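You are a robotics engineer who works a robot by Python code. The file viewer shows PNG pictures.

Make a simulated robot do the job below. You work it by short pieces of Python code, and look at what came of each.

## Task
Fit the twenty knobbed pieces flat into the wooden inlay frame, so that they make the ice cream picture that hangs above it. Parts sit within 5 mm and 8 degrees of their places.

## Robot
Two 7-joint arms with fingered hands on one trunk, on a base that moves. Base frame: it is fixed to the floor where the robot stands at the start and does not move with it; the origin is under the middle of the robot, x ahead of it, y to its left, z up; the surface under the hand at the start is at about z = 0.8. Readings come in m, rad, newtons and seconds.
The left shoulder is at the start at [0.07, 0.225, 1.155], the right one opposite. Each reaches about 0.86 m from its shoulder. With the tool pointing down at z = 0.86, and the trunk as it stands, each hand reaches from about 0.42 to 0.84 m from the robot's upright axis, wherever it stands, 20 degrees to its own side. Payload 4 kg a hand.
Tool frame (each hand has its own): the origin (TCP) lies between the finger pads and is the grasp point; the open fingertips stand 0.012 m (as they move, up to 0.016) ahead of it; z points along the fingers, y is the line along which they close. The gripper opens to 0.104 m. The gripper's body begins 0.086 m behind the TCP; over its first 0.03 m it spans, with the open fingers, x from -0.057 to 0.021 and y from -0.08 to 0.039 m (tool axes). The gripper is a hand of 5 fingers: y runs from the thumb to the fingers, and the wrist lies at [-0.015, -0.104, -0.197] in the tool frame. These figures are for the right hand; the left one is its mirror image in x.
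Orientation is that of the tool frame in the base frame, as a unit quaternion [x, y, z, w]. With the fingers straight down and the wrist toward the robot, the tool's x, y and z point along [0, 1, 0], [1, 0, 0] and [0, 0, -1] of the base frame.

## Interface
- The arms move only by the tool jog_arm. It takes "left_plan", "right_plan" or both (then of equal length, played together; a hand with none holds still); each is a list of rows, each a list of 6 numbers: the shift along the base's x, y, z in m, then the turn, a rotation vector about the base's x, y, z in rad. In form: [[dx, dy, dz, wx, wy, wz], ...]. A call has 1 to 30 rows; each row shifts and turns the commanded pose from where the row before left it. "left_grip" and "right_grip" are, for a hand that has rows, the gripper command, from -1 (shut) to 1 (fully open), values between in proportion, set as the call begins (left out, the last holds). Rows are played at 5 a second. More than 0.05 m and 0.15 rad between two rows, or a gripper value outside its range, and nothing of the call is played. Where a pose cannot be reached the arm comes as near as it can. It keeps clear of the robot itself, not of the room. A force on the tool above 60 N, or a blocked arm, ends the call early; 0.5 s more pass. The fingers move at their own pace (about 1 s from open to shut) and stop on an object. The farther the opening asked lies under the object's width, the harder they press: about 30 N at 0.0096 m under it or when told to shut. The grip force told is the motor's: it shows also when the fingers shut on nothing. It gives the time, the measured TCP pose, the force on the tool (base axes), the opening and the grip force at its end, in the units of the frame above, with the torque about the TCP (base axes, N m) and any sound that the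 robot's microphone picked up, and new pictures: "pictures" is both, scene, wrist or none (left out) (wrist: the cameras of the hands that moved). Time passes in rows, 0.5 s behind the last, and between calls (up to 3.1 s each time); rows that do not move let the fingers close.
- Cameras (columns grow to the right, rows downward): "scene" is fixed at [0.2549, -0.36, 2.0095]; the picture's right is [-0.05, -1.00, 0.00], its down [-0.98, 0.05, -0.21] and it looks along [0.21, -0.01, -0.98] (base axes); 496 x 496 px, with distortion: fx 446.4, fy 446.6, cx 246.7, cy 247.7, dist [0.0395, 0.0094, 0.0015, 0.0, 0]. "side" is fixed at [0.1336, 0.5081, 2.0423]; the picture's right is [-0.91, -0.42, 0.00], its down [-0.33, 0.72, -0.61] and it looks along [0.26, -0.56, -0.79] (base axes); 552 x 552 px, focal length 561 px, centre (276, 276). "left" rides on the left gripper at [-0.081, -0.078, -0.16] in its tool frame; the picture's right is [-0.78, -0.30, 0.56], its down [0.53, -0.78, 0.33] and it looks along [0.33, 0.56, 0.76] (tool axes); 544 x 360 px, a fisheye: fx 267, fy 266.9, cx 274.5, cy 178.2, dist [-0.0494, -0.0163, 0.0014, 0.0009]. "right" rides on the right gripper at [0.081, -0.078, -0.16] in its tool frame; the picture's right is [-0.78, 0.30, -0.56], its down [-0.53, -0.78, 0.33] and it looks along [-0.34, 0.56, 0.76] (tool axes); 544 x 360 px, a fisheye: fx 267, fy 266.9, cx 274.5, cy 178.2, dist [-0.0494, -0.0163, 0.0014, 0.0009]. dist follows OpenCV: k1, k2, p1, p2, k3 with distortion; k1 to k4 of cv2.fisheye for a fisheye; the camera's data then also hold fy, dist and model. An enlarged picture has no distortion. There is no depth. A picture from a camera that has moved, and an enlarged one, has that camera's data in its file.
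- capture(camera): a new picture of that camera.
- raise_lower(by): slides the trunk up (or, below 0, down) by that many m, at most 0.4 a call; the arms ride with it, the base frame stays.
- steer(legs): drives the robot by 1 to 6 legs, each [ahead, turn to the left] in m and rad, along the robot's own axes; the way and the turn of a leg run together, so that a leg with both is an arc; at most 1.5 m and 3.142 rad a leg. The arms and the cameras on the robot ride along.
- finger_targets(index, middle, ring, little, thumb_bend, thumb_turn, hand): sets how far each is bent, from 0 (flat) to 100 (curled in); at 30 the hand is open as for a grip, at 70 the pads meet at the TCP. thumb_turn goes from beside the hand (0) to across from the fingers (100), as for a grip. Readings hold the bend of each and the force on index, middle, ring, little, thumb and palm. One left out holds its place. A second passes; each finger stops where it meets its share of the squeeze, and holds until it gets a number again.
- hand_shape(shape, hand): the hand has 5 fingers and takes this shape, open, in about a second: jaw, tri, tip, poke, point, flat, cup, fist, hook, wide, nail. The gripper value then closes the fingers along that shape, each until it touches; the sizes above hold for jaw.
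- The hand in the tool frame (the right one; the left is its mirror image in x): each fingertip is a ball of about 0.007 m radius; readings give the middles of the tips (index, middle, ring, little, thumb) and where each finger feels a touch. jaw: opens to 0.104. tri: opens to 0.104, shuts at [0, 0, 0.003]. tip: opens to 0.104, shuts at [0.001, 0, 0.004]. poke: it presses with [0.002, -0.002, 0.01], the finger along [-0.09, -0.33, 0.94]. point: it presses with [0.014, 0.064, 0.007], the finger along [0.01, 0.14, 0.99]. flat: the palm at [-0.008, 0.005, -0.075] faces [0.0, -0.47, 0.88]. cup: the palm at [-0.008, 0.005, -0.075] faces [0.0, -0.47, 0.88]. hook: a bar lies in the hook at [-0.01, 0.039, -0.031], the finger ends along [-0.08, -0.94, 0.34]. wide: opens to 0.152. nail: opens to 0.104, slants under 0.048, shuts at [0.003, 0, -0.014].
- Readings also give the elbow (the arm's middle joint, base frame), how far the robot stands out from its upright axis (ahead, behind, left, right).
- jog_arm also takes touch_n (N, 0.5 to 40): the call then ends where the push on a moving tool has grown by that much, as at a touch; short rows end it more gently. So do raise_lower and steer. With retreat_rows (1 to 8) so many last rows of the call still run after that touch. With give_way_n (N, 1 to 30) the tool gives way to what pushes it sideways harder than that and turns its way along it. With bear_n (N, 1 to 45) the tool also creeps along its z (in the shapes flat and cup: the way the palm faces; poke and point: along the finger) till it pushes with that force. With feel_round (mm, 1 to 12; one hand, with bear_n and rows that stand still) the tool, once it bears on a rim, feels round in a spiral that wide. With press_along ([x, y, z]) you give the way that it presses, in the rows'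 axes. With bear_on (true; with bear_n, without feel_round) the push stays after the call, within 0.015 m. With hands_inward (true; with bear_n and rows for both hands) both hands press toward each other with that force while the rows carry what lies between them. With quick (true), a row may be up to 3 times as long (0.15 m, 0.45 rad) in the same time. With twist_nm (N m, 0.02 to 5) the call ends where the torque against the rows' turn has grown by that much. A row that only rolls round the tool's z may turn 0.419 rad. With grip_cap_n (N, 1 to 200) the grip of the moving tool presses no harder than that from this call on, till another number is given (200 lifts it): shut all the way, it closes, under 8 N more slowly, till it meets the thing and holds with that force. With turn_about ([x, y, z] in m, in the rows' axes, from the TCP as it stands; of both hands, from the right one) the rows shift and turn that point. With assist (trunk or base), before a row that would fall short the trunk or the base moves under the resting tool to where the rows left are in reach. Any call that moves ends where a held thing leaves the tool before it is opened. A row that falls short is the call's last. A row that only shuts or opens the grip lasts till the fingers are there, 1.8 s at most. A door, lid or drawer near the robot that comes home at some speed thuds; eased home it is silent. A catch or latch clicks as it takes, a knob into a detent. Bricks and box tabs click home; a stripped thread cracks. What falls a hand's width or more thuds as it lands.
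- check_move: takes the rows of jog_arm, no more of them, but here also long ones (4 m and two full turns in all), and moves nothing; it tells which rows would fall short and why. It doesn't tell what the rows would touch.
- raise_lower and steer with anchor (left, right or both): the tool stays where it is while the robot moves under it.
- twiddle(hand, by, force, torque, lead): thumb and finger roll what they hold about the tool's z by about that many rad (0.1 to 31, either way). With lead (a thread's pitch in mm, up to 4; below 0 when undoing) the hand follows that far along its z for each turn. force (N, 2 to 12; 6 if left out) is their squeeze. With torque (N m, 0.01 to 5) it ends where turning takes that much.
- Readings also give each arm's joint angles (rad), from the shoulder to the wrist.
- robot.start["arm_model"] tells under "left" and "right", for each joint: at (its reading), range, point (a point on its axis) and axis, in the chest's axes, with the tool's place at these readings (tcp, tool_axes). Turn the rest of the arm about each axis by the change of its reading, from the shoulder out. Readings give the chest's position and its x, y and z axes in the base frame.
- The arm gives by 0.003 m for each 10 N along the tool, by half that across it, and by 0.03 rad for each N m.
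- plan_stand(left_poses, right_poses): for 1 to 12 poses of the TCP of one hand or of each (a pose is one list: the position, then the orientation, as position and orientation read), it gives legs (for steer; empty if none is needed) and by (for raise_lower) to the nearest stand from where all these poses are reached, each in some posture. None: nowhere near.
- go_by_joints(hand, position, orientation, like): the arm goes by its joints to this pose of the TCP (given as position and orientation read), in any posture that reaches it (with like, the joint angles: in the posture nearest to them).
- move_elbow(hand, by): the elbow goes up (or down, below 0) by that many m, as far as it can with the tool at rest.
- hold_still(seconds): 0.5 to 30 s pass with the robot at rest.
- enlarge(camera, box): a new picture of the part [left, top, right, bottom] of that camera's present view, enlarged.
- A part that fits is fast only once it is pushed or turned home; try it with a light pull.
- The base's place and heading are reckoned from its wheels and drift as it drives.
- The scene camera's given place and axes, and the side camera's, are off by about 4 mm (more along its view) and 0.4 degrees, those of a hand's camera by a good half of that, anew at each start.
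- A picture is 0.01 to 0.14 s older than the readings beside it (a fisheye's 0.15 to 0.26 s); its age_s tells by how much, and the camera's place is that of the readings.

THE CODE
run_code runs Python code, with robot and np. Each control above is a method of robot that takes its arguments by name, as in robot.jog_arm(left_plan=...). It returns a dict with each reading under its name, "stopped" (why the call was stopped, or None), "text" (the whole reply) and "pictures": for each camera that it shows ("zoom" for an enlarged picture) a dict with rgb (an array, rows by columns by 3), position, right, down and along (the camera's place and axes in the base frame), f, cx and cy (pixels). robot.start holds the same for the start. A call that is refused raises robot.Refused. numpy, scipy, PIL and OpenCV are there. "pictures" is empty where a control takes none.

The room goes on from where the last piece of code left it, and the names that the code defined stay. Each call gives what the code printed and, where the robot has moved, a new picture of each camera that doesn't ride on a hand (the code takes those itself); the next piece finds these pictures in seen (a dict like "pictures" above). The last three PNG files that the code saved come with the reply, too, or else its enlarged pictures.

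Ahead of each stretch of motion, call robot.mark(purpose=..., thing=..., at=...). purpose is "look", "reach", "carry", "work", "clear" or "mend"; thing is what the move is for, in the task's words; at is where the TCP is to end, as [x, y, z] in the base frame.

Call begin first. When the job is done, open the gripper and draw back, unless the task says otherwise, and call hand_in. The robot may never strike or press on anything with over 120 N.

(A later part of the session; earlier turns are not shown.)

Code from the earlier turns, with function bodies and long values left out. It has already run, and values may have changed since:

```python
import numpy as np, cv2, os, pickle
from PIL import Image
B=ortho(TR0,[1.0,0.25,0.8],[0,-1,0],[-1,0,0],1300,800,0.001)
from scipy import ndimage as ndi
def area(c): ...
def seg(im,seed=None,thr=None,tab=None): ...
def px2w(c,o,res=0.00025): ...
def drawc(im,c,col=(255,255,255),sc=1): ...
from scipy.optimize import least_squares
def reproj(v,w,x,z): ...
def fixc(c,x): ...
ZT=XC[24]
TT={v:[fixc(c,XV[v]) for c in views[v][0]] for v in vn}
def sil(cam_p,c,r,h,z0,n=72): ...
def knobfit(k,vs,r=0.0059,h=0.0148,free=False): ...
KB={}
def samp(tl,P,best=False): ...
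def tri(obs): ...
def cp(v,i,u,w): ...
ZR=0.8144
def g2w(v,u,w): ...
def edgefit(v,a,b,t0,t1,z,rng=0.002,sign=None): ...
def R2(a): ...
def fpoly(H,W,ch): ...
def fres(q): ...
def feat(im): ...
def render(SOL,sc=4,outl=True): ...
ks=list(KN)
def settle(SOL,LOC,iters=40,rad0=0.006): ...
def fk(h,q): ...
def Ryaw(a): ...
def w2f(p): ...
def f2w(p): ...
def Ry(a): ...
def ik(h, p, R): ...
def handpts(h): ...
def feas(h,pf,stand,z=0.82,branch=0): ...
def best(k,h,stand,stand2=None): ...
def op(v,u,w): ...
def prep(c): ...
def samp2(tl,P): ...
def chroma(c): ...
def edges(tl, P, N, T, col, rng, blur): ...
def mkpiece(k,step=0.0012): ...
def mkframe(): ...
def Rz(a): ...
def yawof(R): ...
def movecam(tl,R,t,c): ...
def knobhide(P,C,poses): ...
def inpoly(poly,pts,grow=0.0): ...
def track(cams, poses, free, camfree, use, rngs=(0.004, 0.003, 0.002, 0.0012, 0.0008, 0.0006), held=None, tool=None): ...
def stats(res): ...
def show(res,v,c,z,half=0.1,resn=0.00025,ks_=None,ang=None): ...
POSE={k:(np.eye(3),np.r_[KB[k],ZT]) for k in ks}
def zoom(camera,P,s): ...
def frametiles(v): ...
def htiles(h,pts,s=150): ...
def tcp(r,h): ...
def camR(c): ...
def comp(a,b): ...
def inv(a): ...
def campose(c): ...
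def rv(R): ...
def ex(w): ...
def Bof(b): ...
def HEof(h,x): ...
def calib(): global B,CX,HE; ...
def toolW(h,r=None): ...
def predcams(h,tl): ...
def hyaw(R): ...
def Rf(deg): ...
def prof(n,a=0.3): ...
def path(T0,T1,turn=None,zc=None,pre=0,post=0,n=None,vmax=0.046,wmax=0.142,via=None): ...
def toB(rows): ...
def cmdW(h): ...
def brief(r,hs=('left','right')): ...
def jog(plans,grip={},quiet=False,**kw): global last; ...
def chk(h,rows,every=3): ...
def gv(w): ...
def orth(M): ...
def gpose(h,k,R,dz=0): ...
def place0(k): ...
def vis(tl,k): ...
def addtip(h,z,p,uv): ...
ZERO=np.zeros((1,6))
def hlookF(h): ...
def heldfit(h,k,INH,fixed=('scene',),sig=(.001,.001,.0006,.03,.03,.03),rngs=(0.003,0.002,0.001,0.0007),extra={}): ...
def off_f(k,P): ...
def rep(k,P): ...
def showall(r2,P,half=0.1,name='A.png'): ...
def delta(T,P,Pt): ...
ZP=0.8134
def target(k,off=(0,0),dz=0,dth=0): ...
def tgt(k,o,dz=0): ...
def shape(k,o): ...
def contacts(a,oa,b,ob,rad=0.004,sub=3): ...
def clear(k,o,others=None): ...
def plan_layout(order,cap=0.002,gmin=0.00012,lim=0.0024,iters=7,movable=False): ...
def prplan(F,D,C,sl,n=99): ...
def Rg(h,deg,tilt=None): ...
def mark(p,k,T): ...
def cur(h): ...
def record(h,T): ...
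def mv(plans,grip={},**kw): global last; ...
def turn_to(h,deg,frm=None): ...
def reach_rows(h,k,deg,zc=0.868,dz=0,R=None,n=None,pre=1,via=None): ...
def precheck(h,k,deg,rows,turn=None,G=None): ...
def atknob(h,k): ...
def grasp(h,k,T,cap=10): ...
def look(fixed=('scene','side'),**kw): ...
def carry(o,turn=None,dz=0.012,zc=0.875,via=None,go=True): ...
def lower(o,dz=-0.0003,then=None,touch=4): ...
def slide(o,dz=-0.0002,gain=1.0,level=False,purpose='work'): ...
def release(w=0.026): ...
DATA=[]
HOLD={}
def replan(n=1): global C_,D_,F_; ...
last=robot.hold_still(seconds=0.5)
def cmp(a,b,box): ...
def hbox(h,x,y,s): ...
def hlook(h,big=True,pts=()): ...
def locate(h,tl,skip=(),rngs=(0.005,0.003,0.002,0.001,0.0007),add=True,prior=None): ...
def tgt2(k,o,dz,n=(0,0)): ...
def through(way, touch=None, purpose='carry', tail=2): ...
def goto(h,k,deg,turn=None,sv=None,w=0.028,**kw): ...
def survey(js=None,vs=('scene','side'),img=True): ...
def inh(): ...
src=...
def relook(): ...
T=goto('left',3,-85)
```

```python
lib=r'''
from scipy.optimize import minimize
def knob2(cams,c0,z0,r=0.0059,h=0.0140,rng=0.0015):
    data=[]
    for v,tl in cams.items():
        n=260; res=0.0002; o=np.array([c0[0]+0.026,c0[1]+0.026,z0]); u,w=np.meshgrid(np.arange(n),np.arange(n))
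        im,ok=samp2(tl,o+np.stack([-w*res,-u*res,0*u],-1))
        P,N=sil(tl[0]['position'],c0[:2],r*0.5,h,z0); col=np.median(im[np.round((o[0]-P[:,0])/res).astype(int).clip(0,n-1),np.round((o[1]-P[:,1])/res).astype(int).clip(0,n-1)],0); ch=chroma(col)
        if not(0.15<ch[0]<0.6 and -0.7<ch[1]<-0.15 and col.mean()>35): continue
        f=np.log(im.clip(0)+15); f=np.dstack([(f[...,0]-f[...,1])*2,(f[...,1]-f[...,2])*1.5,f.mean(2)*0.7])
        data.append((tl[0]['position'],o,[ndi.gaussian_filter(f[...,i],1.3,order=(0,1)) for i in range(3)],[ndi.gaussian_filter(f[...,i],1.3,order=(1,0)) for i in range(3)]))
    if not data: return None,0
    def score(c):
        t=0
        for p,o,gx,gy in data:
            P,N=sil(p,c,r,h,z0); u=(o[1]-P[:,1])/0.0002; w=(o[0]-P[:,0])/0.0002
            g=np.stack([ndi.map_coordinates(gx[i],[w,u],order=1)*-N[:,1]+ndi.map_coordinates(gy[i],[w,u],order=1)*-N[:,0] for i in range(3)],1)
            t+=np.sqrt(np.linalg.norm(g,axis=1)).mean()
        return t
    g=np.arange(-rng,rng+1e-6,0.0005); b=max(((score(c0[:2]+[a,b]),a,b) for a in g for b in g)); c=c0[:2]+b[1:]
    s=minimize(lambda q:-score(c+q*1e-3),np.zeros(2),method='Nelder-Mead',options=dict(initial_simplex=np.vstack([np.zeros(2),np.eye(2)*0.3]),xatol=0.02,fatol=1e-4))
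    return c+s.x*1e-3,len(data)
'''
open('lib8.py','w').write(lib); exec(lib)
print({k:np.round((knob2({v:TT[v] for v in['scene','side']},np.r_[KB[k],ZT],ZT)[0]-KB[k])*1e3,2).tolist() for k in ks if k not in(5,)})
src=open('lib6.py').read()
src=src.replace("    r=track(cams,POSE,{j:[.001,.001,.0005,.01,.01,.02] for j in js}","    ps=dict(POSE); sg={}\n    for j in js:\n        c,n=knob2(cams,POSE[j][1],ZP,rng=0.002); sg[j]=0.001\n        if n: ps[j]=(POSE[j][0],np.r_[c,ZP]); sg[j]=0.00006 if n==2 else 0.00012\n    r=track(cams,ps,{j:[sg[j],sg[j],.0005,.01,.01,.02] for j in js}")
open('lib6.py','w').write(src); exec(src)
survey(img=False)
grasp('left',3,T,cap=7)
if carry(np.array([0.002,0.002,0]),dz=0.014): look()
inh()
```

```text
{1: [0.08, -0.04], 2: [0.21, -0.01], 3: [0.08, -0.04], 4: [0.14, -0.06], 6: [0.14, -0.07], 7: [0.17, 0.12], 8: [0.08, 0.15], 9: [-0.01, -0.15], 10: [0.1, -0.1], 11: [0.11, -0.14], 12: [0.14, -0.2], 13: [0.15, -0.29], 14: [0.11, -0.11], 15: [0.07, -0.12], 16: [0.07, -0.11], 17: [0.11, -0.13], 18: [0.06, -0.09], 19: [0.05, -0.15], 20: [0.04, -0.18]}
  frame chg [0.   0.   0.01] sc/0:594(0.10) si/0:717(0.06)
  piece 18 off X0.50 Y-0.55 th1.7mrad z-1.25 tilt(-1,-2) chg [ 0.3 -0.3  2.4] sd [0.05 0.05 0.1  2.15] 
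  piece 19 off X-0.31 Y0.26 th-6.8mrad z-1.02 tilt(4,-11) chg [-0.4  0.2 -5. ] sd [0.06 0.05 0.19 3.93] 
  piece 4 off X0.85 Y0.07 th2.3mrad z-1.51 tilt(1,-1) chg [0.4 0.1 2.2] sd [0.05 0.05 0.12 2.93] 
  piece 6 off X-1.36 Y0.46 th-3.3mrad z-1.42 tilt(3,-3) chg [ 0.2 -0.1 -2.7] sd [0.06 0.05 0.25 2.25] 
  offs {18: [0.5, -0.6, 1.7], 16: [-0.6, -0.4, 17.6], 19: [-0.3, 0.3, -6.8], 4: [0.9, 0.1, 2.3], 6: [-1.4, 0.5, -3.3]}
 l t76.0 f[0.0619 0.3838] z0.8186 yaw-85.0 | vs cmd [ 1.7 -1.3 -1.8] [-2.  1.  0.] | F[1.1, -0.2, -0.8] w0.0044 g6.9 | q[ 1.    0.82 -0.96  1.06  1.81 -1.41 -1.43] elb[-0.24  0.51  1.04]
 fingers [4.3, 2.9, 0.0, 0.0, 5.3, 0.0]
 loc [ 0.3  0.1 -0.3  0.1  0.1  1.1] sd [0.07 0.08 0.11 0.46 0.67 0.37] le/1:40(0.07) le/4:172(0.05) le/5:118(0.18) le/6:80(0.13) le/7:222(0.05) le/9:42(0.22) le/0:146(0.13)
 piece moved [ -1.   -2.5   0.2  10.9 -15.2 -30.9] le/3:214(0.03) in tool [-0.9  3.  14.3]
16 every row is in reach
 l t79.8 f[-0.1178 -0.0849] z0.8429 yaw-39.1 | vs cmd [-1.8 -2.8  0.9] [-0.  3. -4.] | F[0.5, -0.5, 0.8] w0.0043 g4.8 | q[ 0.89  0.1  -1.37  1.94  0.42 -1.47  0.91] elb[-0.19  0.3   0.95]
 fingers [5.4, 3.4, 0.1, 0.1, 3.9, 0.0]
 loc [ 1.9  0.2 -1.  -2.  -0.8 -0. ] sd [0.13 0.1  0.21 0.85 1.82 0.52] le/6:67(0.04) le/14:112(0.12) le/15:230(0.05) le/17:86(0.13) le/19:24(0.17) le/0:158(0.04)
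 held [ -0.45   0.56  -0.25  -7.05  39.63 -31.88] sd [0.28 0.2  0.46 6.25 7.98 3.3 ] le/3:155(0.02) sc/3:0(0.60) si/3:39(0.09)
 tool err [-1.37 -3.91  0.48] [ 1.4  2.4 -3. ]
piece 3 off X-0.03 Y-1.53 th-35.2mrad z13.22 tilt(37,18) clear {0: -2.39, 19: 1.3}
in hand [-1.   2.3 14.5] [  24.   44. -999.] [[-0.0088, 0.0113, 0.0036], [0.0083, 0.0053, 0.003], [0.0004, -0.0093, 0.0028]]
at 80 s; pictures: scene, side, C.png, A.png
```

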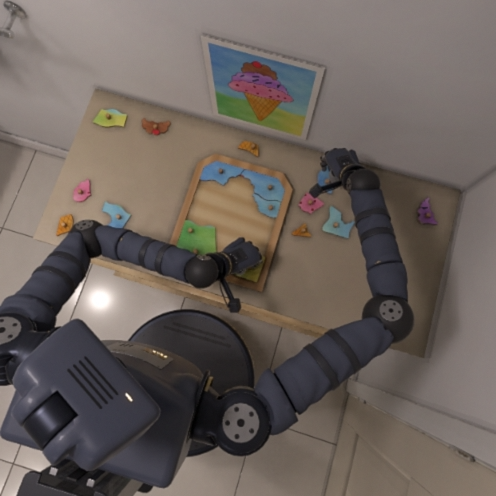

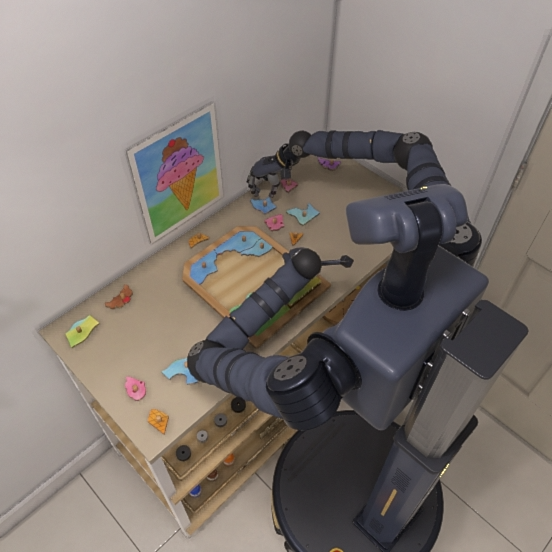

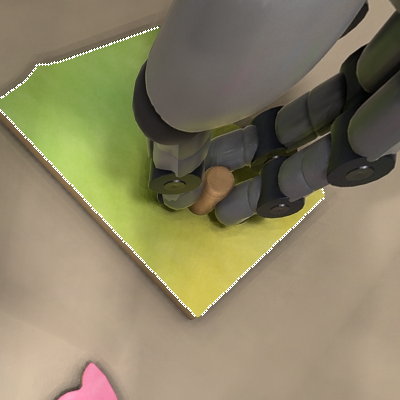

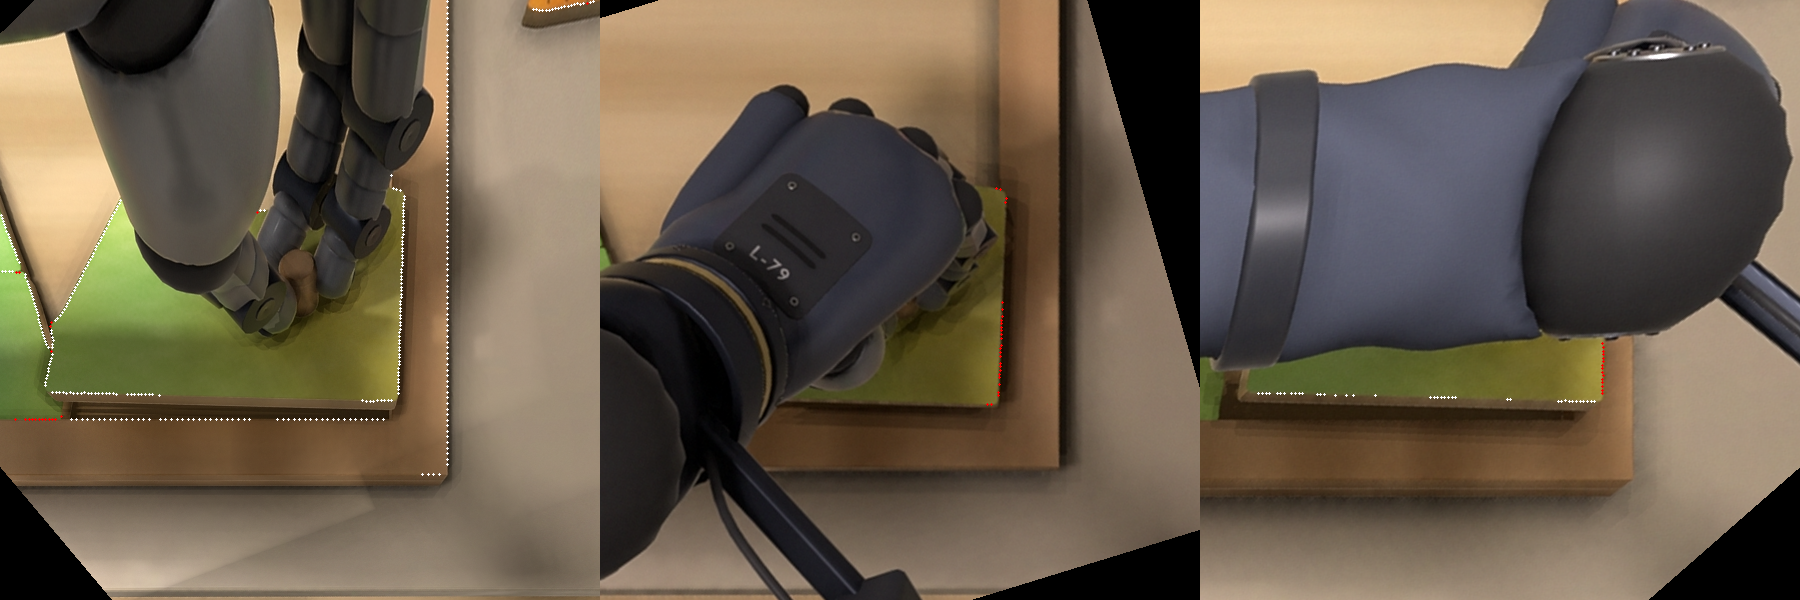

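```python
src=open('lib8.py').read().replace("h=0.0140","h=0.0148"); open('lib8.py','w').write(src); exec(src)
r2=HOLD['r2']; T=HOLD['T']; poses=dict(POSE); poses[3]=HOLD['P']
for vs in [['left'],['scene','side']]:
    q=track({v:r2['cams'][v] for v in vs},poses,{3:(.002,.002,.002,.05,.05,.05)},{},{v:[3] for v in vs},rngs=(0.002,0.001,0.0007),held=3)
    print(vs,rep(3,q['poses'][3]),np.round(q['sd'][3]*1e3,2),stats(q))
q=track(r2['cams'],poses,{3:(.002,.002,.002,.05,.05,.05)},{'left':([.003]*3+[.01]*3,T[1])},{'left':[3,0,6,14,15,17,19],'scene':[3],'side':[3]},rngs=(0.003,0.002,0.001,0.0007),held=3)
print(rep(3,q['poses'][3]),np.round(q['d']['left']*1e3,2),stats(q))
Image.fromarray(show(q,'left',f2w(np.array([-0.05,-0.1])),ZR,0.2,0.0003)).save('A.png')
```

```text
['left'] piece 3 off X-0.25 Y-1.46 th-36.3mrad z13.56 tilt(44,21) [0.38 0.27 0.68 7.85 8.48 3.45] le/3:158(0.02)
['scene', 'side'] piece 3 off X-0.13 Y-2.16 th-35.4mrad z13.27 tilt(38,19) [ 0.42  0.37  1.07 27.16 35.46 11.46] sc/3:30(0.07) si/3:57(0.03)
piece 3 off X-0.62 Y-1.37 th-36.6mrad z14.08 tilt(46,26) [-0.01 -0.01 -0.    0.04 -0.11  0.05] le/3:155(0.02) le/0:159(0.04) le/6:66(0.04) le/14:115(0.13) le/15:230(0.04) le/17:86(0.13) le/19:23(0.18) sc/3:4(0.17) si/3:57(0.07)
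at 80 s; pictures: A.png
```

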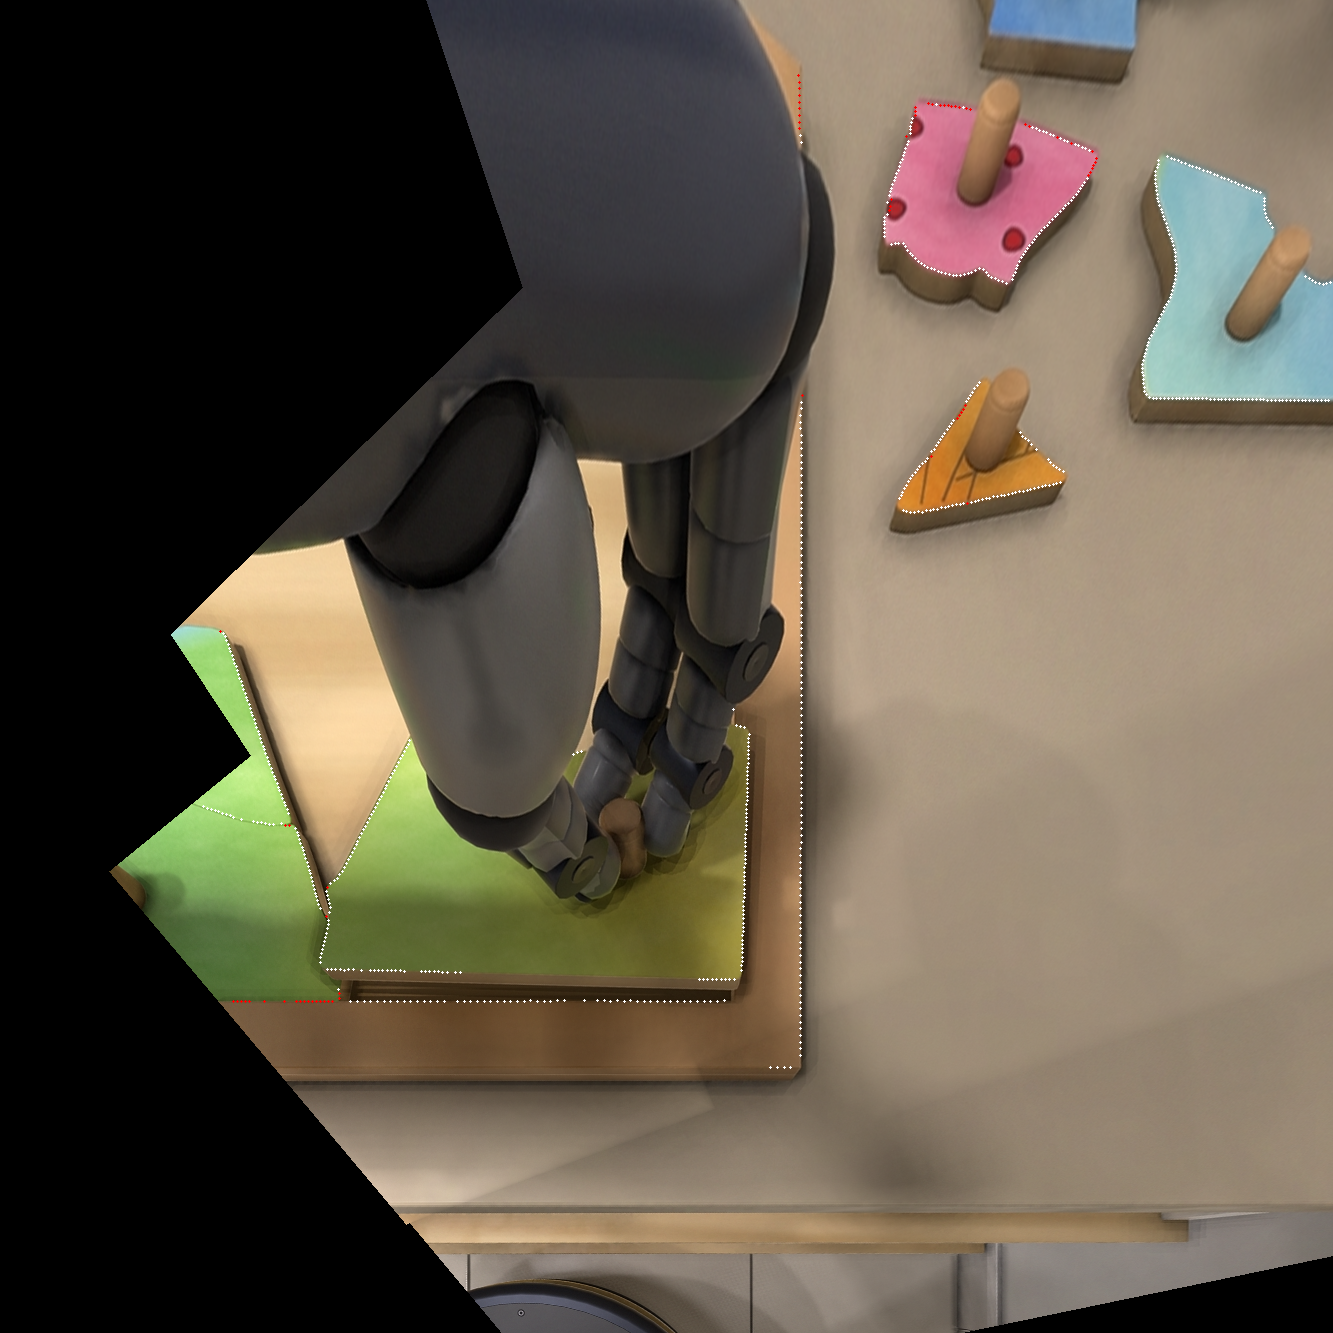

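```python
through([(tgt2(3,[0.0021,0.0019,0],0.003,(0,-0.06)),4,'v'),(tgt2(3,[-0.0003,-0.0005,0],0.003,(0,-0.06)),2,'l'),(tgt2(3,[-0.0002,-0.0003,0],0.0002),3,'l')],touch=8)
look(); inh(); print(last['left_finger forces'])
```

```text
l t82.2 f[-0.1166 -0.0824] z0.8283 yaw-36.9 | vs cmd [ 0.7 -2.   0.3] [ 0.  3. -1.] | F[-0.3, 0.0, -0.2] w0.0044 g5.4 | q[ 0.87  0.1  -1.41  1.93  0.34 -1.48  0.95] elb[-0.19  0.29  0.95]
 loc [ 1.8  0.8  0.  -2.2 -0.5 -0.8] sd [0.24 0.09 0.27 0.92 1.98 0.72] le/6:52(0.04) le/14:102(0.11) le/15:229(0.05) le/17:85(0.13) le/19:13(0.31) le/0:145(0.02)
 held [-0.02 -0.07  0.07  2.    5.4   9.12] sd [0.26 0.16 0.4  4.78 7.4  2.65] le/3:202(0.02) sc/3:31(0.15) si/3:56(0.21)
 tool err [ 1.39  1.89 -0.15] [-2.2 -0.4  1.6]
piece 3 off X1.21 Y1.49 th10.7mrad z-0.87 tilt(5,2) clear {0: 0.88, 19: -0.2}
in hand [-1.   2.4 14.5] [  28.   48. -998.] [[-0.0088, 0.0113, 0.0036], [0.0083, 0.0053, 0.003], [0.0004, -0.0093, 0.0028]]
[5.3, 3.4, 0.0, 0.0, 4.0, 0.0]
at 82 s; pictures: scene, side, A.png
```

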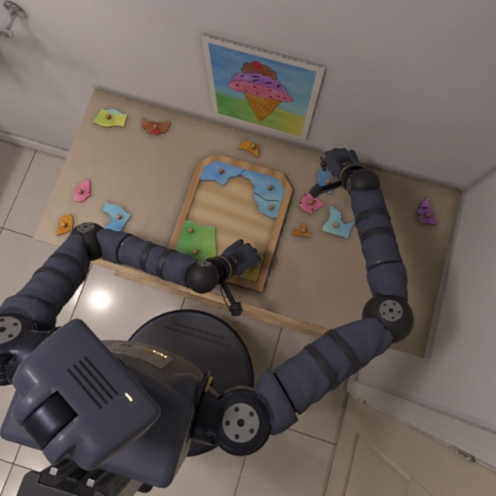

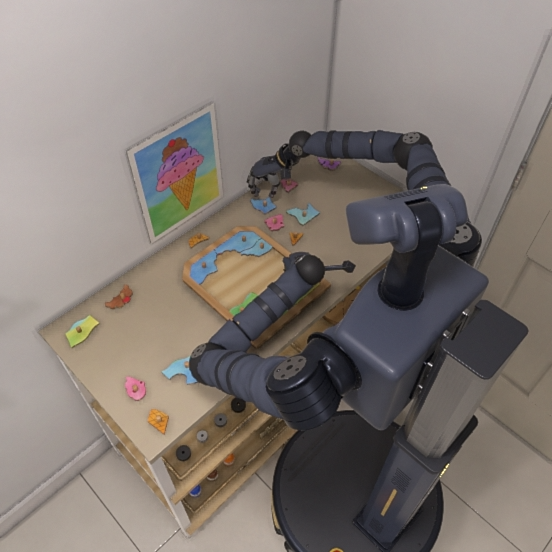

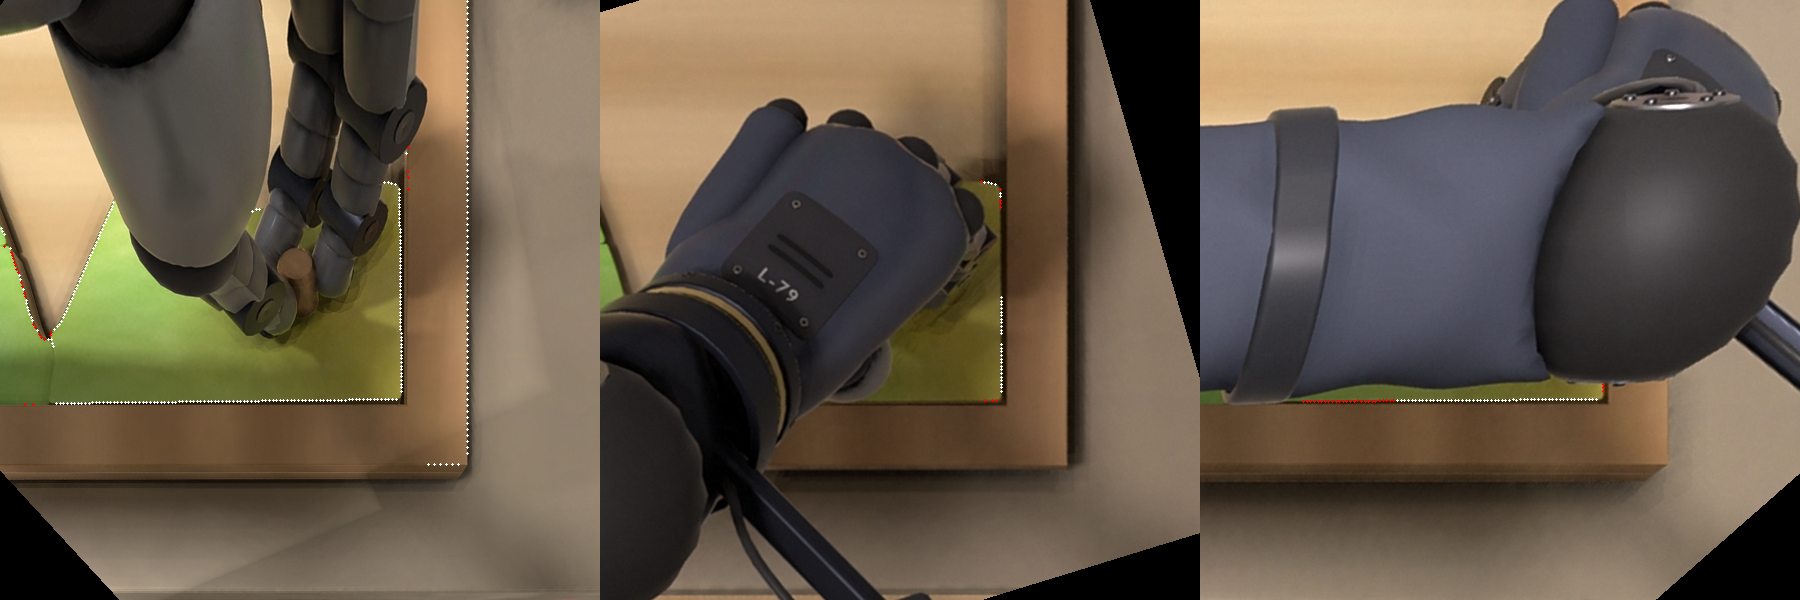

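```python
for d in DATA:
    h=d['h']; Tc=comp(B,d['cmd']); ev=d['T'][1]-Tc[1]; er=d['rd'][1]-d['cmd'][1]
    p,R,_,_=fk(h,d['q']); pq=d['chest'][0]@p+d['chest'][1]
    print(h[0],'vis-cmd',np.round(ev*1e3,1),np.round(rv(d['T'][0]@Tc[0].T)*1e3,0),'rd-cmd',np.round(er*1e3,1),np.round(rv(d['rd'][0]@d['cmd'][0].T)*1e3,0),'fk-cmd',np.round((pq-d['cmd'][1])*1e3,1),'q',d['q'],'chest',d['chest'][1][2], 'n',None if d['rows'] is None else len(d['rows']))
```

```text
r vis-cmd [ 1.6  0.9 -2.3] [ 3. -2.  3.] rd-cmd [-0.7  0.9 -1.2] [ 1. -3.  4.] fk-cmd [0.1 0.  0.1] q [ 0.99   0.485 -0.86   1.119  1.52  -1.292 -1.07 ] chest 1.1546 n None
r vis-cmd [ 1.8 -0.4  0.8] [ 0. -1.  1.] rd-cmd [ 1.7  1.4 -0.2] [-0.  0.  1.] fk-cmd [0.  0.6 2.4] q [ 0.637  1.1   -0.665  1.367  1.255 -0.829 -0.087] chest 1.1555 n 15
r vis-cmd [ 1.3 -0.5 -1. ] [ 1. -1.  1.] rd-cmd [ 0.5  1.3 -1.1] [-0.  0.  1.] fk-cmd [-0.   0.   2.5] q [ 0.632  1.105 -0.663  1.37   1.258 -0.826 -0.087] chest 1.1555 n 7
r vis-cmd [-0.6 -0.7 -1.6] [ 4.  1. -1.] rd-cmd [-2.2 -1.3 -1.1] [ 2.  1. -1.] fk-cmd [-1.4 -0.8  1.1] q [ 0.852  0.677 -0.827  1.494  1.478 -1.215 -0.763] chest 1.156 n 14
r vis-cmd [-0.3 -0.6 -1.2] [ 5. -2.  0.] rd-cmd [-1.7  0.5 -0.3] [ 1. -0.  2.] fk-cmd [-1.  -1.2  1.5] q [ 0.801  0.695 -0.81   1.517  1.445 -1.129 -0.73 ] chest 1.156 n 9
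r vis-cmd [-1.  -0.2  0.6] [ 2.  2. -1.] rd-cmd [-0.2  1.1  1.3] [-0.  1.  3.] fk-cmd [-2.3  1.  -0.1] q [ 0.607  1.105 -0.733  1.663  1.84  -1.618 -1.684] chest 1.155 n 13
r vis-cmd [-1.   0.9  2. ] [ 0. -4.  1.] rd-cmd [-1.1  1.2  2.2] [-2. -2.  3.] fk-cmd [-1.4  1.9  2.6] q [ 1.438  0.11  -1.883  2.07   0.855 -1.885  2.431] chest 1.1561 n 25
r vis-cmd [ 0.4  0.2 -0.1] [ 0. -1. -2.] rd-cmd [ 0.3 -0.2 -0.1] [-2. -1.  0.] fk-cmd [-0.5  2.4 -0.2] q [ 1.401  0.12  -1.881  2.03   0.857 -1.864  2.433] chest 1.1561 n 9
r vis-cmd [ 0.5  0.2 -1.1] [-2. -1. -8.] rd-cmd [-0.3  0.8  0.2] [-2. -1. -7.] fk-cmd [-0.4  2.1 -1. ] q [ 1.403  0.113 -1.885  2.037  0.85  -1.861  2.419] chest 1.156 n 4
l vis-cmd [-1.6  2.7  0.6] [-4. -3. -4.] rd-cmd [-0.8  1.7  0. ] [-3. -3. -3.] fk-cmd [-0.9  4.   0.9] q [ 1.018  0.627 -1.075  1.763  0.536 -1.585  1.237] chest 1.1561 n None
l vis-cmd [-0.9  1.9  1.6] [-7. -6. -2.] rd-cmd [1.  1.8 1.3] [-7. -2.  0.] fk-cmd [-0.7  1.5  0.2] q [ 0.93   0.593 -1.117  1.674  0.436 -1.47   1.271] chest 1.1567 n 14
l vis-cmd [-1.   2.   2.5] [-7. -6. -1.] rd-cmd [1.2 2.  1.5] [-4. -2.  0.] fk-cmd [-0.5  2.2  0.4] q [ 0.93   0.595 -1.117  1.676  0.436 -1.47   1.271] chest 1.1567 n 1
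l vis-cmd [-0.5  0.3  0.1] [-4.  1.  1.] rd-cmd [0. 0. 0.] [0. 0. 0.] fk-cmd [ 0.8 -1.5  0. ] q [ 1.133  0.283 -1.131  1.103  1.436 -1.093 -0.648] chest 1.1565 n 19
l vis-cmd [-0.3 -0.2  0.7] [-8.  4.  1.] rd-cmd [-0.7 -0.9 -0.1] [-2.  3. -0.] fk-cmd [ 1.4 -2.5  1. ] q [ 1.114  0.265 -1.108  1.042  1.468 -1.086 -0.747] chest 1.1565 n 11
l vis-cmd [ 1.8  0.2 -0.3] [-6.  6. -2.] rd-cmd [ 1.7 -1.3 -1.4] [-6.  9.  0.] fk-cmd [ 2.9 -1.1 -0.6] q [ 1.     0.716 -1.038  1.274  1.796 -1.574 -1.578] chest 1.1561 n 12
l vis-cmd [ 1.   0.6 -0.4] [-6.  6. -0.] rd-cmd [ 1.2 -1.1 -1.5] [-6.  7.  0.] fk-cmd [ 1.7 -1.4 -0.8] q [ 0.995  0.721 -1.038  1.29   1.796 -1.569 -1.571] chest 1.1561 n 7
l vis-cmd [-1.1 -1.5  0.9] [ 2. -1. -2.] rd-cmd [ 0.1 -3.2 -0.3] [ 3. -2.  0.] fk-cmd [ 1.  -2.8 -0.4] q [ 0.895  0.658 -1.152  2.     1.08  -1.098 -0.003] chest 1.1569 n 13
l vis-cmd [-0.1 -1.2  1.5] [-1. -1. -0.] rd-cmd [ 0.9 -1.   0.6] [-4. -2. -1.] fk-cmd [ 2.  -1.5  0.9] q [ 0.855  0.691 -1.148  1.984  1.11  -1.03  -0.079] chest 1.1569 n 8
l vis-cmd [-0.3 -1.2  2.2] [ 3. -1. -1.] rd-cmd [-0.3 -1.   0.4] [ 0. -2. -1.] fk-cmd [ 1.7 -1.6  1.4] q [ 0.859  0.684 -1.15   1.977  1.121 -1.042 -0.077] chest 1.1569 n 4
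l vis-cmd [-0.2 -0.9  2.5] [ 4. -1. -1.] rd-cmd [ 0.5 -0.5  1.2] [ 2. -2.  1.] fk-cmd [ 1.5 -0.6  2.5] q [ 0.862  0.684 -1.15   1.977  1.124 -1.047 -0.075] chest 1.157 n 1
l vis-cmd [ 0.5  0.  -0.1] [-4.  2. -2.] rd-cmd [ 1.6 -1.2 -1.4] [-2.  1.  0.] fk-cmd [1.4 0.2 0.2] q [ 1.004  0.819 -0.965  1.063  1.813 -1.412 -1.433] chest 1.1546 n 14
l vis-cmd [ 0.9  0.1 -0.4] [-4.  2. -1.] rd-cmd [ 1.7 -1.3 -1.8] [-2.  1.  0.] fk-cmd [ 0.8  0.4 -0.9] q [ 1.002  0.819 -0.965  1.063  1.813 -1.412 -1.433] chest 1.1546 n 1
l vis-cmd [-1.8 -3.1  0. ] [-2.  0. -4.] rd-cmd [-1.8 -2.8  0.9] [-0.  3. -4.] fk-cmd [-1.1 -1.7  0.3] q [ 0.894  0.103 -1.372  1.936  0.424 -1.47   0.911] chest 1.1565 n 18
l vis-cmd [ 0.2 -1.8 -0.1] [-4.  0. -2.] rd-cmd [ 0.7 -2.   0.3] [ 0.  3. -1.] fk-cmd [ 1.3 -0.7  0.5] q [ 0.871  0.101 -1.41   1.93   0.339 -1.48   0.946] chest 1.1565 n 11
at 82 s; pictures: none, as the robot has not moved
```

```python
def jac(h,q):
    p,R,pts,axs=fk(h,q); return np.vstack([np.cross(axs,p-pts).T,axs.T]),p,R
def qpath(h,q0,rows,Rc,q1=None,sub=3):
    q=np.array(q0,float); J,p,R=jac(h,q); out=[q.copy()]
    for row in rows:
        for s in range(sub):
            p=p+Rc.T@row[:3]/sub; R=ex(Rc.T@row[3:]/sub)@R
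            for it in range(2):
                J,pc,Rcu=jac(h,q); q=q+np.linalg.pinv(J)@np.r_[p-pc,rv(R@Rcu.T)]
            out.append(q.copy())
    out=np.array(out)
    if q1 is not None:
        J=jac(h,q1)[0]; nv=np.linalg.svd(J)[2][-1]; dq=np.array(q1)-out[-1]
        s=np.r_[0,np.cumsum(np.linalg.norm(np.diff(out,axis=0),axis=1))]; s/=max(s[-1],1e-9)
        al=dq@nv
        if abs(al)>0.004: out=out+s[:,None]*nv*al
        return out,al
    return out,0
def build():
    SEQ={}
    for h in('left','right'):
        ds=[d for d in DATA if d['h']==h]; SEQ[h]=[]
        for a,b in zip(ds[:-1],ds[1:]):
            if b['rows'] is None: continue
            Rc=B[0]@b['chest'][0]; Q,al=qpath(h,a['q'],b['rows'],Rc,b['q']); J=jac(h,b['q'])[0]; J=np.vstack([Rc@J[:3],Rc@J[3:]])
            Tc=comp(B,b['cmd']); Tr=comp(B,b['rd']); Ta=comp(B,a['cmd'])
            # change of (actual - commanded) over this move
            ev=np.r_[b['T'][1]-a['T'][1]-b['rows'][:,:3].sum(0),0,0,0]; R=a['T'][0]
            for w in b['rows'][:,3:]: R=ex(w)@R
            ev[3:]=rv(b['T'][0]@R.T)
            er=np.r_[Tr[1]-comp(B,a['rd'])[1]-b['rows'][:,:3].sum(0),0,0,0]; R=comp(B,a['rd'])[0]
            for w in b['rows'][:,3:]: R=ex(w)@R
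            er[3:]=rv(Tr[0]@R.T)
            SEQ[h].append(dict(dq=np.diff(Q,axis=0),J=J,ev=ev,er=er,al=al,n=len(b['rows']),L=np.linalg.norm(b['rows'][:,:3].sum(0)),F=np.linalg.norm(b['F'])))
    return SEQ
SEQ=build()
def sim(seq,dl):
    y=np.zeros(7); e0=np.zeros(6); out=[]
    for s in seq:
        for dq in s['dq']: y=np.clip(y-dq,-dl,dl)
        e=s['J']@y; out.append(e-e0); e0=e
    return np.array(out),y
W6=np.r_[[1/0.0005]*3,[1/0.002]*3]
def resf(dl,hs=('left','right')):
    out=[]
    for h in hs:
        p,_=sim(SEQ[h],abs(dl)); ob=np.array([(s['ev']+s['er'])/2 for s in SEQ[h]]); ok=np.array([i>0 and abs(s['ev']).max()<0.02 and s['F']<4 for i,s in enumerate(SEQ[h])])
        out.append(((p-ob)*W6)[ok].ravel())
    return np.concatenate(out)
print('zero',np.sqrt(np.mean(resf(np.zeros(7))**2)))
for hs in[('left','right'),('left',),('right',)]:
    s=least_squares(resf,np.full(7,0.0015),x_scale=0.001,args=(hs,),loss='soft_l1'); print(hs,np.round(s.x*1e3,1),np.sqrt(np.mean(s.fun**2)),np.sqrt(np.mean(resf(np.zeros(7),hs)**2)))
    if len(hs)==2: DL=abs(s.x)
for h in SEQ:
    p,_=sim(SEQ[h],DL)
    for s,pp in zip(SEQ[h],p): print(h[0],s['n'],'L%.0f'%(s['L']*1e3),'null %.3f'%s['al'],'vis',np.round(s['ev']*1e3,1),'rd',np.round(s['er']*1e3,1),'pred',np.round(pp*1e3,1))
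```

```text
zero 1.9308908380872705
('left', 'right') [0.1 0.5 0.  1.  0.2 0.  0.1] 1.8716526182596211 1.9308908380872705
('left',) [-0.   0.5  0.   1.5  0.7  0.2 -0. ] 2.0271616658813656 2.0961718111516214
('right',) [0.8 0.7 1.7 0.2 0.7 1.6 1.6] 1.374229340519658 1.5482718631089134
l 14 L60 null -0.017 vis [ 0.6 -0.8  1.  -2.8 -3.2  2.3] rd [ 1.8  0.1  1.3 -4.4  1.1  3.4] pred [-0.1  0.1  0.2 -0.1 -0.3 -0.5]
l 1 L0 null 0.000 vis [-0.   0.1  0.9 -0.2  0.2  0.3] rd [ 0.2  0.2  0.2  2.8 -0.   0. ] pred [-0. -0. -0.  0.  0. -0.]
l 19 L175 null -0.002 vis [-0.9  2.2 -1.2  2.5 -2.8 -1. ] rd [-2.5  2.  -0.3  2.2 -0.3 -3.5] pred [ 0.   0.  -0.  -0.1  0.   0.2]
l 11 L13 null 0.009 vis [ 0.2 -0.6  0.5 -4.5  3.2  0.1] rd [-0.7 -0.9 -0.1 -2.1  3.1 -0.2] pred [-0.   0.  -0.1  0.  -0.  -0.1]
l 12 L241 null -0.015 vis [ 2.2  0.5 -1.  -2.7 -2.  -2.7] rd [ 2.5 -0.4 -1.2 -6.1  5.4  0.3] pred [-0.  -0.   0.1  0.2 -0.   0.1]
l 7 L2 null -0.000 vis [-0.8  0.4 -0.   0.5 -0.4  1.6] rd [-0.4  0.2 -0.1 -0.8 -1.8  0. ] pred [ 0.2 -0.2 -0.3  0.1  0.5  0.7]
l 13 L201 null -0.005 vis [-2.2 -2.   1.3 10.7 -0.3 -2.1] rd [-1.2 -2.   1.1 12.5 -2.4 -0.1] pred [-0.3  0.2  0.2 -0.2 -0.3 -0.7]
l 8 L16 null -0.002 vis [ 1.   0.3  0.6 -3.   0.   2.1] rd [ 0.8  2.3  0.9 -6.5  0.9 -1. ] pred [ 0.3 -0.3 -0.3  0.2  0.4  0.7]
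l 4 L2 null -0.001 vis [-0.2  0.   0.6  3.4  0.1 -0.6] rd [-1.2 -0.  -0.2  3.9 -0.6 -0.3] pred [-0.3  0.3  0.2 -0.2 -0.6 -0.6]
l 1 L0 null 0.000 vis [ 0.1  0.3  0.3  0.9 -0.5  0. ] rd [0.8 0.5 0.8 2.  0.  2. ] pred [ 0.  0. -0.  0. -0.  0.]
l 14 L315 null -0.016 vis [ 0.8  0.9 -2.5 -7.6  4.1 -1.2] rd [ 1.1 -0.8 -2.6 -3.4  3.6 -0.6] pred [ 0.1 -0.1  0.1  0.  -0.1 -0. ]
l 1 L0 null 0.001 vis [ 0.3  0.1 -0.3  0.1  0.1  1.1] rd [ 0.1 -0.1 -0.4  0.   0.   0. ] pred [ 0. -0.  0. -0.  0. -0.]
l 18 L499 null 0.002 vis [-2.6 -3.2  0.5  2.2  1.8 -3. ] rd [-3.4 -1.5  2.7  2.   3.7 -4.5] pred [-0.5 -0.2  0.2 -0.8  0.5 -0.9]
l 11 L14 null -0.011 vis [ 2.   1.3 -0.1 -2.2  0.4  1.6] rd [ 2.4  0.8 -0.6  0.4 -0.3  2.8] pred [ 0.6  0.  -0.5  1.2 -0.1  1.5]
r 15 L330 null 0.007 vis [-0.1 -1.2  3.1  1.8  2.3 -2.6] rd [ 2.1  0.6  1.   2.1  2.3 -2.7] pred [ 0.   0.1  0.3 -0.3 -0.3  0.5]
r 7 L2 null -0.001 vis [-0.5 -0.1 -1.8  0.4  0.2  0.5] rd [-1.2 -0.2 -0.9  0.   0.   0. ] pred [ 0.  -0.2 -0.5  0.5  0.5 -1. ]
r 14 L318 null 0.020 vis [-1.9 -0.2 -0.6  3.3  0.9 -2.4] rd [-2.8 -2.6  0.1  2.2  0.8 -1.9] pred [-0.1  0.1  0.4 -0.4 -0.6  0.8]
r 9 L12 null -0.002 vis [ 0.3  0.   0.4  0.1 -3.2  0.9] rd [ 0.5  1.9  0.7 -1.4 -1.3  2.8] pred [-0.  -0.  -0.1 -0.2  0.  -0. ]
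r 13 L239 null -0.010 vis [-0.7  0.2  1.8 -2.6 -0.4 -0.4] rd [ 1.6  0.4  1.6 -0.8  0.8  0.9] pred [0.  0.1 0.1 0.2 0.1 0.2]
r 25 L332 null 1.699 vis [ 0.1  1.2  1.4  1.2 -1.3  1.3] rd [-0.9  0.1  1.  -2.4 -0.9  0. ] pred [-0.2  0.3 -0.1  0.5  0.5  1. ]
r 9 L14 null -0.011 vis [ 1.4 -3.2 -0.1  2.  -1.1  2.1] rd [ 1.4 -3.8 -0.3  2.  -3.   2.1] pred [ 0.2 -0.4 -0.  -0.1 -0.3 -1. ]
r 4 L4 null -0.003 vis [ 0.1  0.  -1.  -2.3  0.4 -6.1] rd [-0.5  1.   0.3  0.   0.1 -7.1] pred [ 0.4 -0.3 -0.2 -0.5 -0.1 -2. ]
at 82 s; pictures: none, as the robot has not moved
```

```python
through([(tgt2(3,[-0.0004,-0.0003,0],0.0),2,'l')],purpose='work',grip_cap_n=2.5)
look(); inh(); print(last['left_finger forces'])
```

```text
l t83.1 f[-0.1175 -0.0834] z0.8270 yaw-37.4 | vs cmd [ 1.7 -1.5 -0.9] [ 1. -2.  1.] | F[0.6, 0.7, 0.0] w0.0044 g2.5 | q[ 0.87  0.1  -1.42  1.93  0.33 -1.48  0.94] elb[-0.19  0.29  0.95]
 loc [ 0.4 -1.   0.  -3.   0.1 -1.4] sd [0.23 0.09 0.26 0.94 1.95 0.73] le/6:55(0.04) le/14:107(0.11) le/15:228(0.05) le/17:87(0.12) le/19:12(0.31) le/0:128(0.03)
 held [-0.25  0.2  -0.04 -7.17 10.12 -2.48] sd [0.33 0.23 0.43 6.7  6.58 6.44] le/3:94(0.02) sc/3:3(0.03) si/3:16(0.27)
 tool err [ 0.91 -0.04 -0.61] [ 2.  -4.   2.4]
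piece 3 off X0.27 Y-0.21 th-0.1mrad z-1.65 tilt(3,8) clear {0: 0.16, 19: 1.27}
in hand [-1.1  2.1 14.5] [  40.   48. -998.] [[-0.0087, 0.0114, 0.0048], [0.009, 0.006, 0.0042], [0.0004, -0.0093, 0.0028]]
[2.6, 2.8, 0.0, 0.0, 2.2, 0.0]
at 83 s; pictures: scene, side, A.png
```

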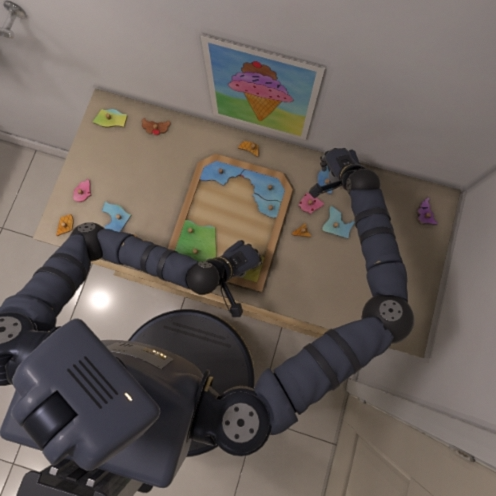

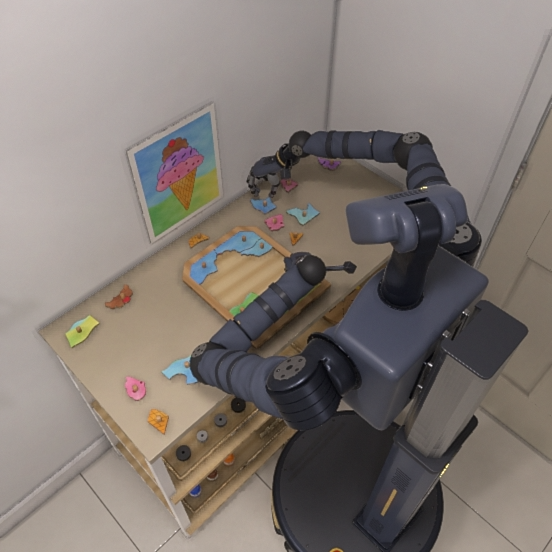

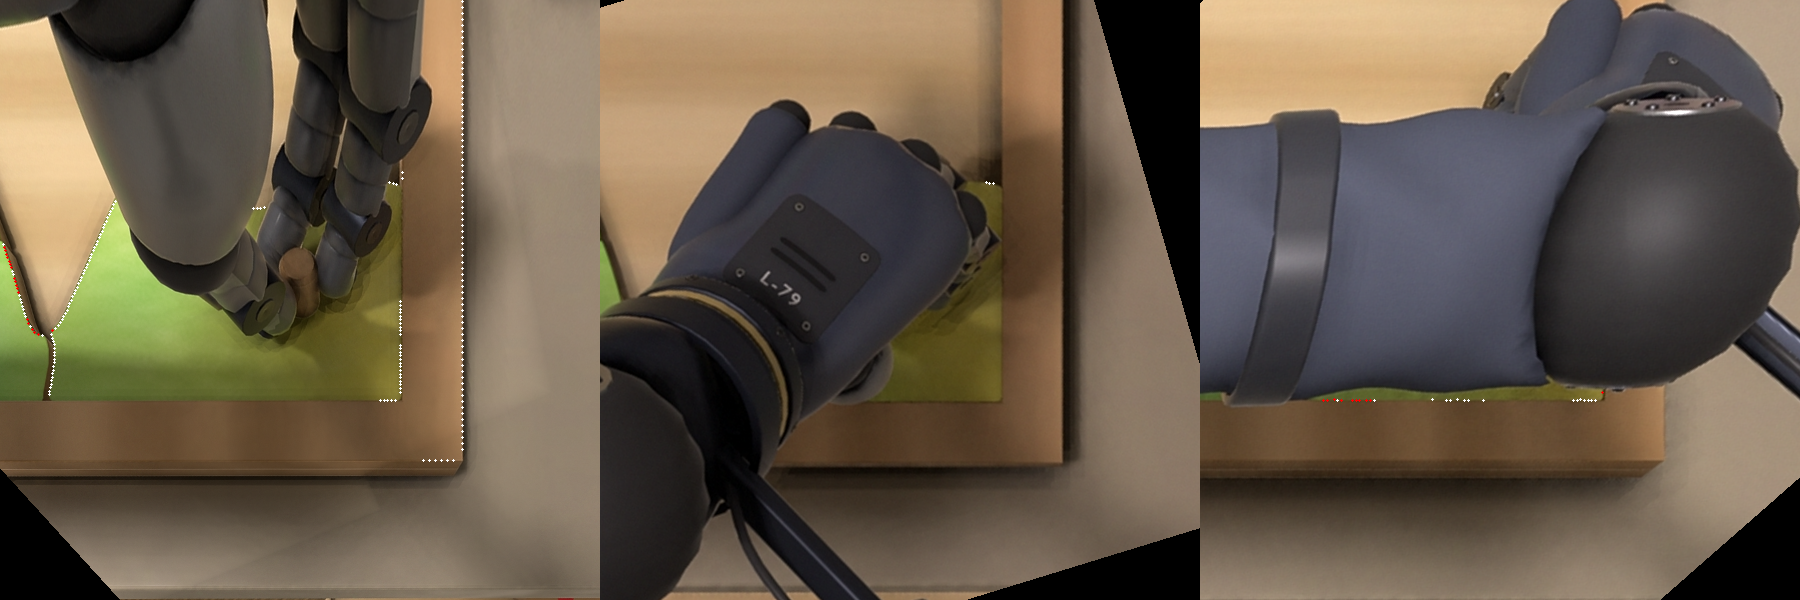

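```python
ORDER=[11,15,1,7,17,2,10,20,13,9,8,5,12,14]
release()
def swap(ha,ka,dega,hb,kb,degb,turn=None,dz=0.04,Rb=None):
    # hand ha leaves for a place above piece ka; hand hb comes down on knob kb
    ra,Ga=reach_rows(ha,ka,dega,dz=dz,zc=0.875); c=chk(ha,ra); print('leave',c); assert c.startswith('every')
    tl=hlook(hb); res,cpw=locate(hb,tl); Tb=comp(cpw,inv(HE[hb])); record(hb,Tb)
    G=gpose(hb,kb,Rg(hb,degb) if Rb is None else Rb); rb=path(Tb,G,zc=Tb[1][2]-0.008,post=2,turn=turn_to(hb,degb,Tb))
    n=max(len(ra),len(rb)); rb=np.vstack([np.zeros((n-len(rb),6)),rb]); ra=np.vstack([ra,np.zeros((n-len(ra),6))])
    mark('reach',kb,G); mv({ha:np.vstack([ra,ZERO,ZERO]),hb:np.vstack([rb,ZERO,ZERO])},{ha:gv(0.028)})
    T=atknob(hb,kb); precheck(hb,kb,degb,np.zeros((1,6)),turn,T); survey(); return T
T=swap('left',1,-10,'right',11,30)
```

```text
leave every row is in reach
 loc [ 0.3 -0.  -0.2  2.7 -0.  -0.5] sd [0.09 0.07 0.12 0.82 1.46 0.37] ri/4:35(0.28) ri/10:94(0.11) ri/11:145(0.03) ri/12:82(0.11) ri/14:140(0.09) ri/15:97(0.04) ri/16:39(0.07) ri/17:35(0.13) ri/18:233(0.11) ri/0:116(0.06)
 l t88.4 f[0.1908 0.4333] z0.8614 yaw-9.9 | vs cmd [ 2.  -0.9  1. ] [-2. -3.  2.] | F[0.3, 0.1, 0.2] w0.0273 g0.1 | q[ 1.08  0.75 -0.93  1.04  1.14 -0.96 -0.04] elb[-0.22  0.5   1.05]
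 r t88.4 f[ 0.1821 -0.2248] z0.8199 yaw30.0 | vs cmd [ 1.8  1.6 -2.8] [-7.  2. -3.] | F[0.2, -1.1, 0.1] w0.0274 g0.0 | q[ 1.45  0.74 -1.84  1.1   1.81 -0.58 -0.26] elb[-0.18 -0.38  1.13]
 loc [ 0.7  0.2  0.2 -0.9 -0.4  0.5] sd [0.07 0.05 0.17 1.35 1.63 0.52] ri/10:72(0.14) ri/11:100(0.03) ri/12:29(0.29) ri/14:152(0.10) ri/15:74(0.04) ri/16:25(0.10) ri/17:20(0.11) ri/18:180(0.11) ri/0:90(0.07)
 knob in tool [ 0.3 -2.  15.4]
check 11 every row is in reach
  frame chg [ 0.    0.01 -0.  ] sc/0:529(0.09) si/0:659(0.06)
  piece 19 off X-0.34 Y0.52 th-4.0mrad z-0.46 tilt(4,-12) chg [-0.   0.3  2.9] sd [0.06 0.06 0.22 3.77] 
  piece 3 off X-0.41 Y-0.78 th-1.7mrad z-0.66 tilt(23,2) chg [-0.7 -0.6 -1.7] sd [0.05 0.05 0.18 1.89] 
  offs {18: [0.4, -0.5, 1.1], 16: [-0.7, -0.4, 16.8], 19: [-0.3, 0.5, -4.0], 4: [0.7, 0.1, 1.7], 6: [-1.4, 0.5, -2.8], 3: [-0.4, -0.8, -1.7]}
at 88 s; pictures: scene, side, B.png
```

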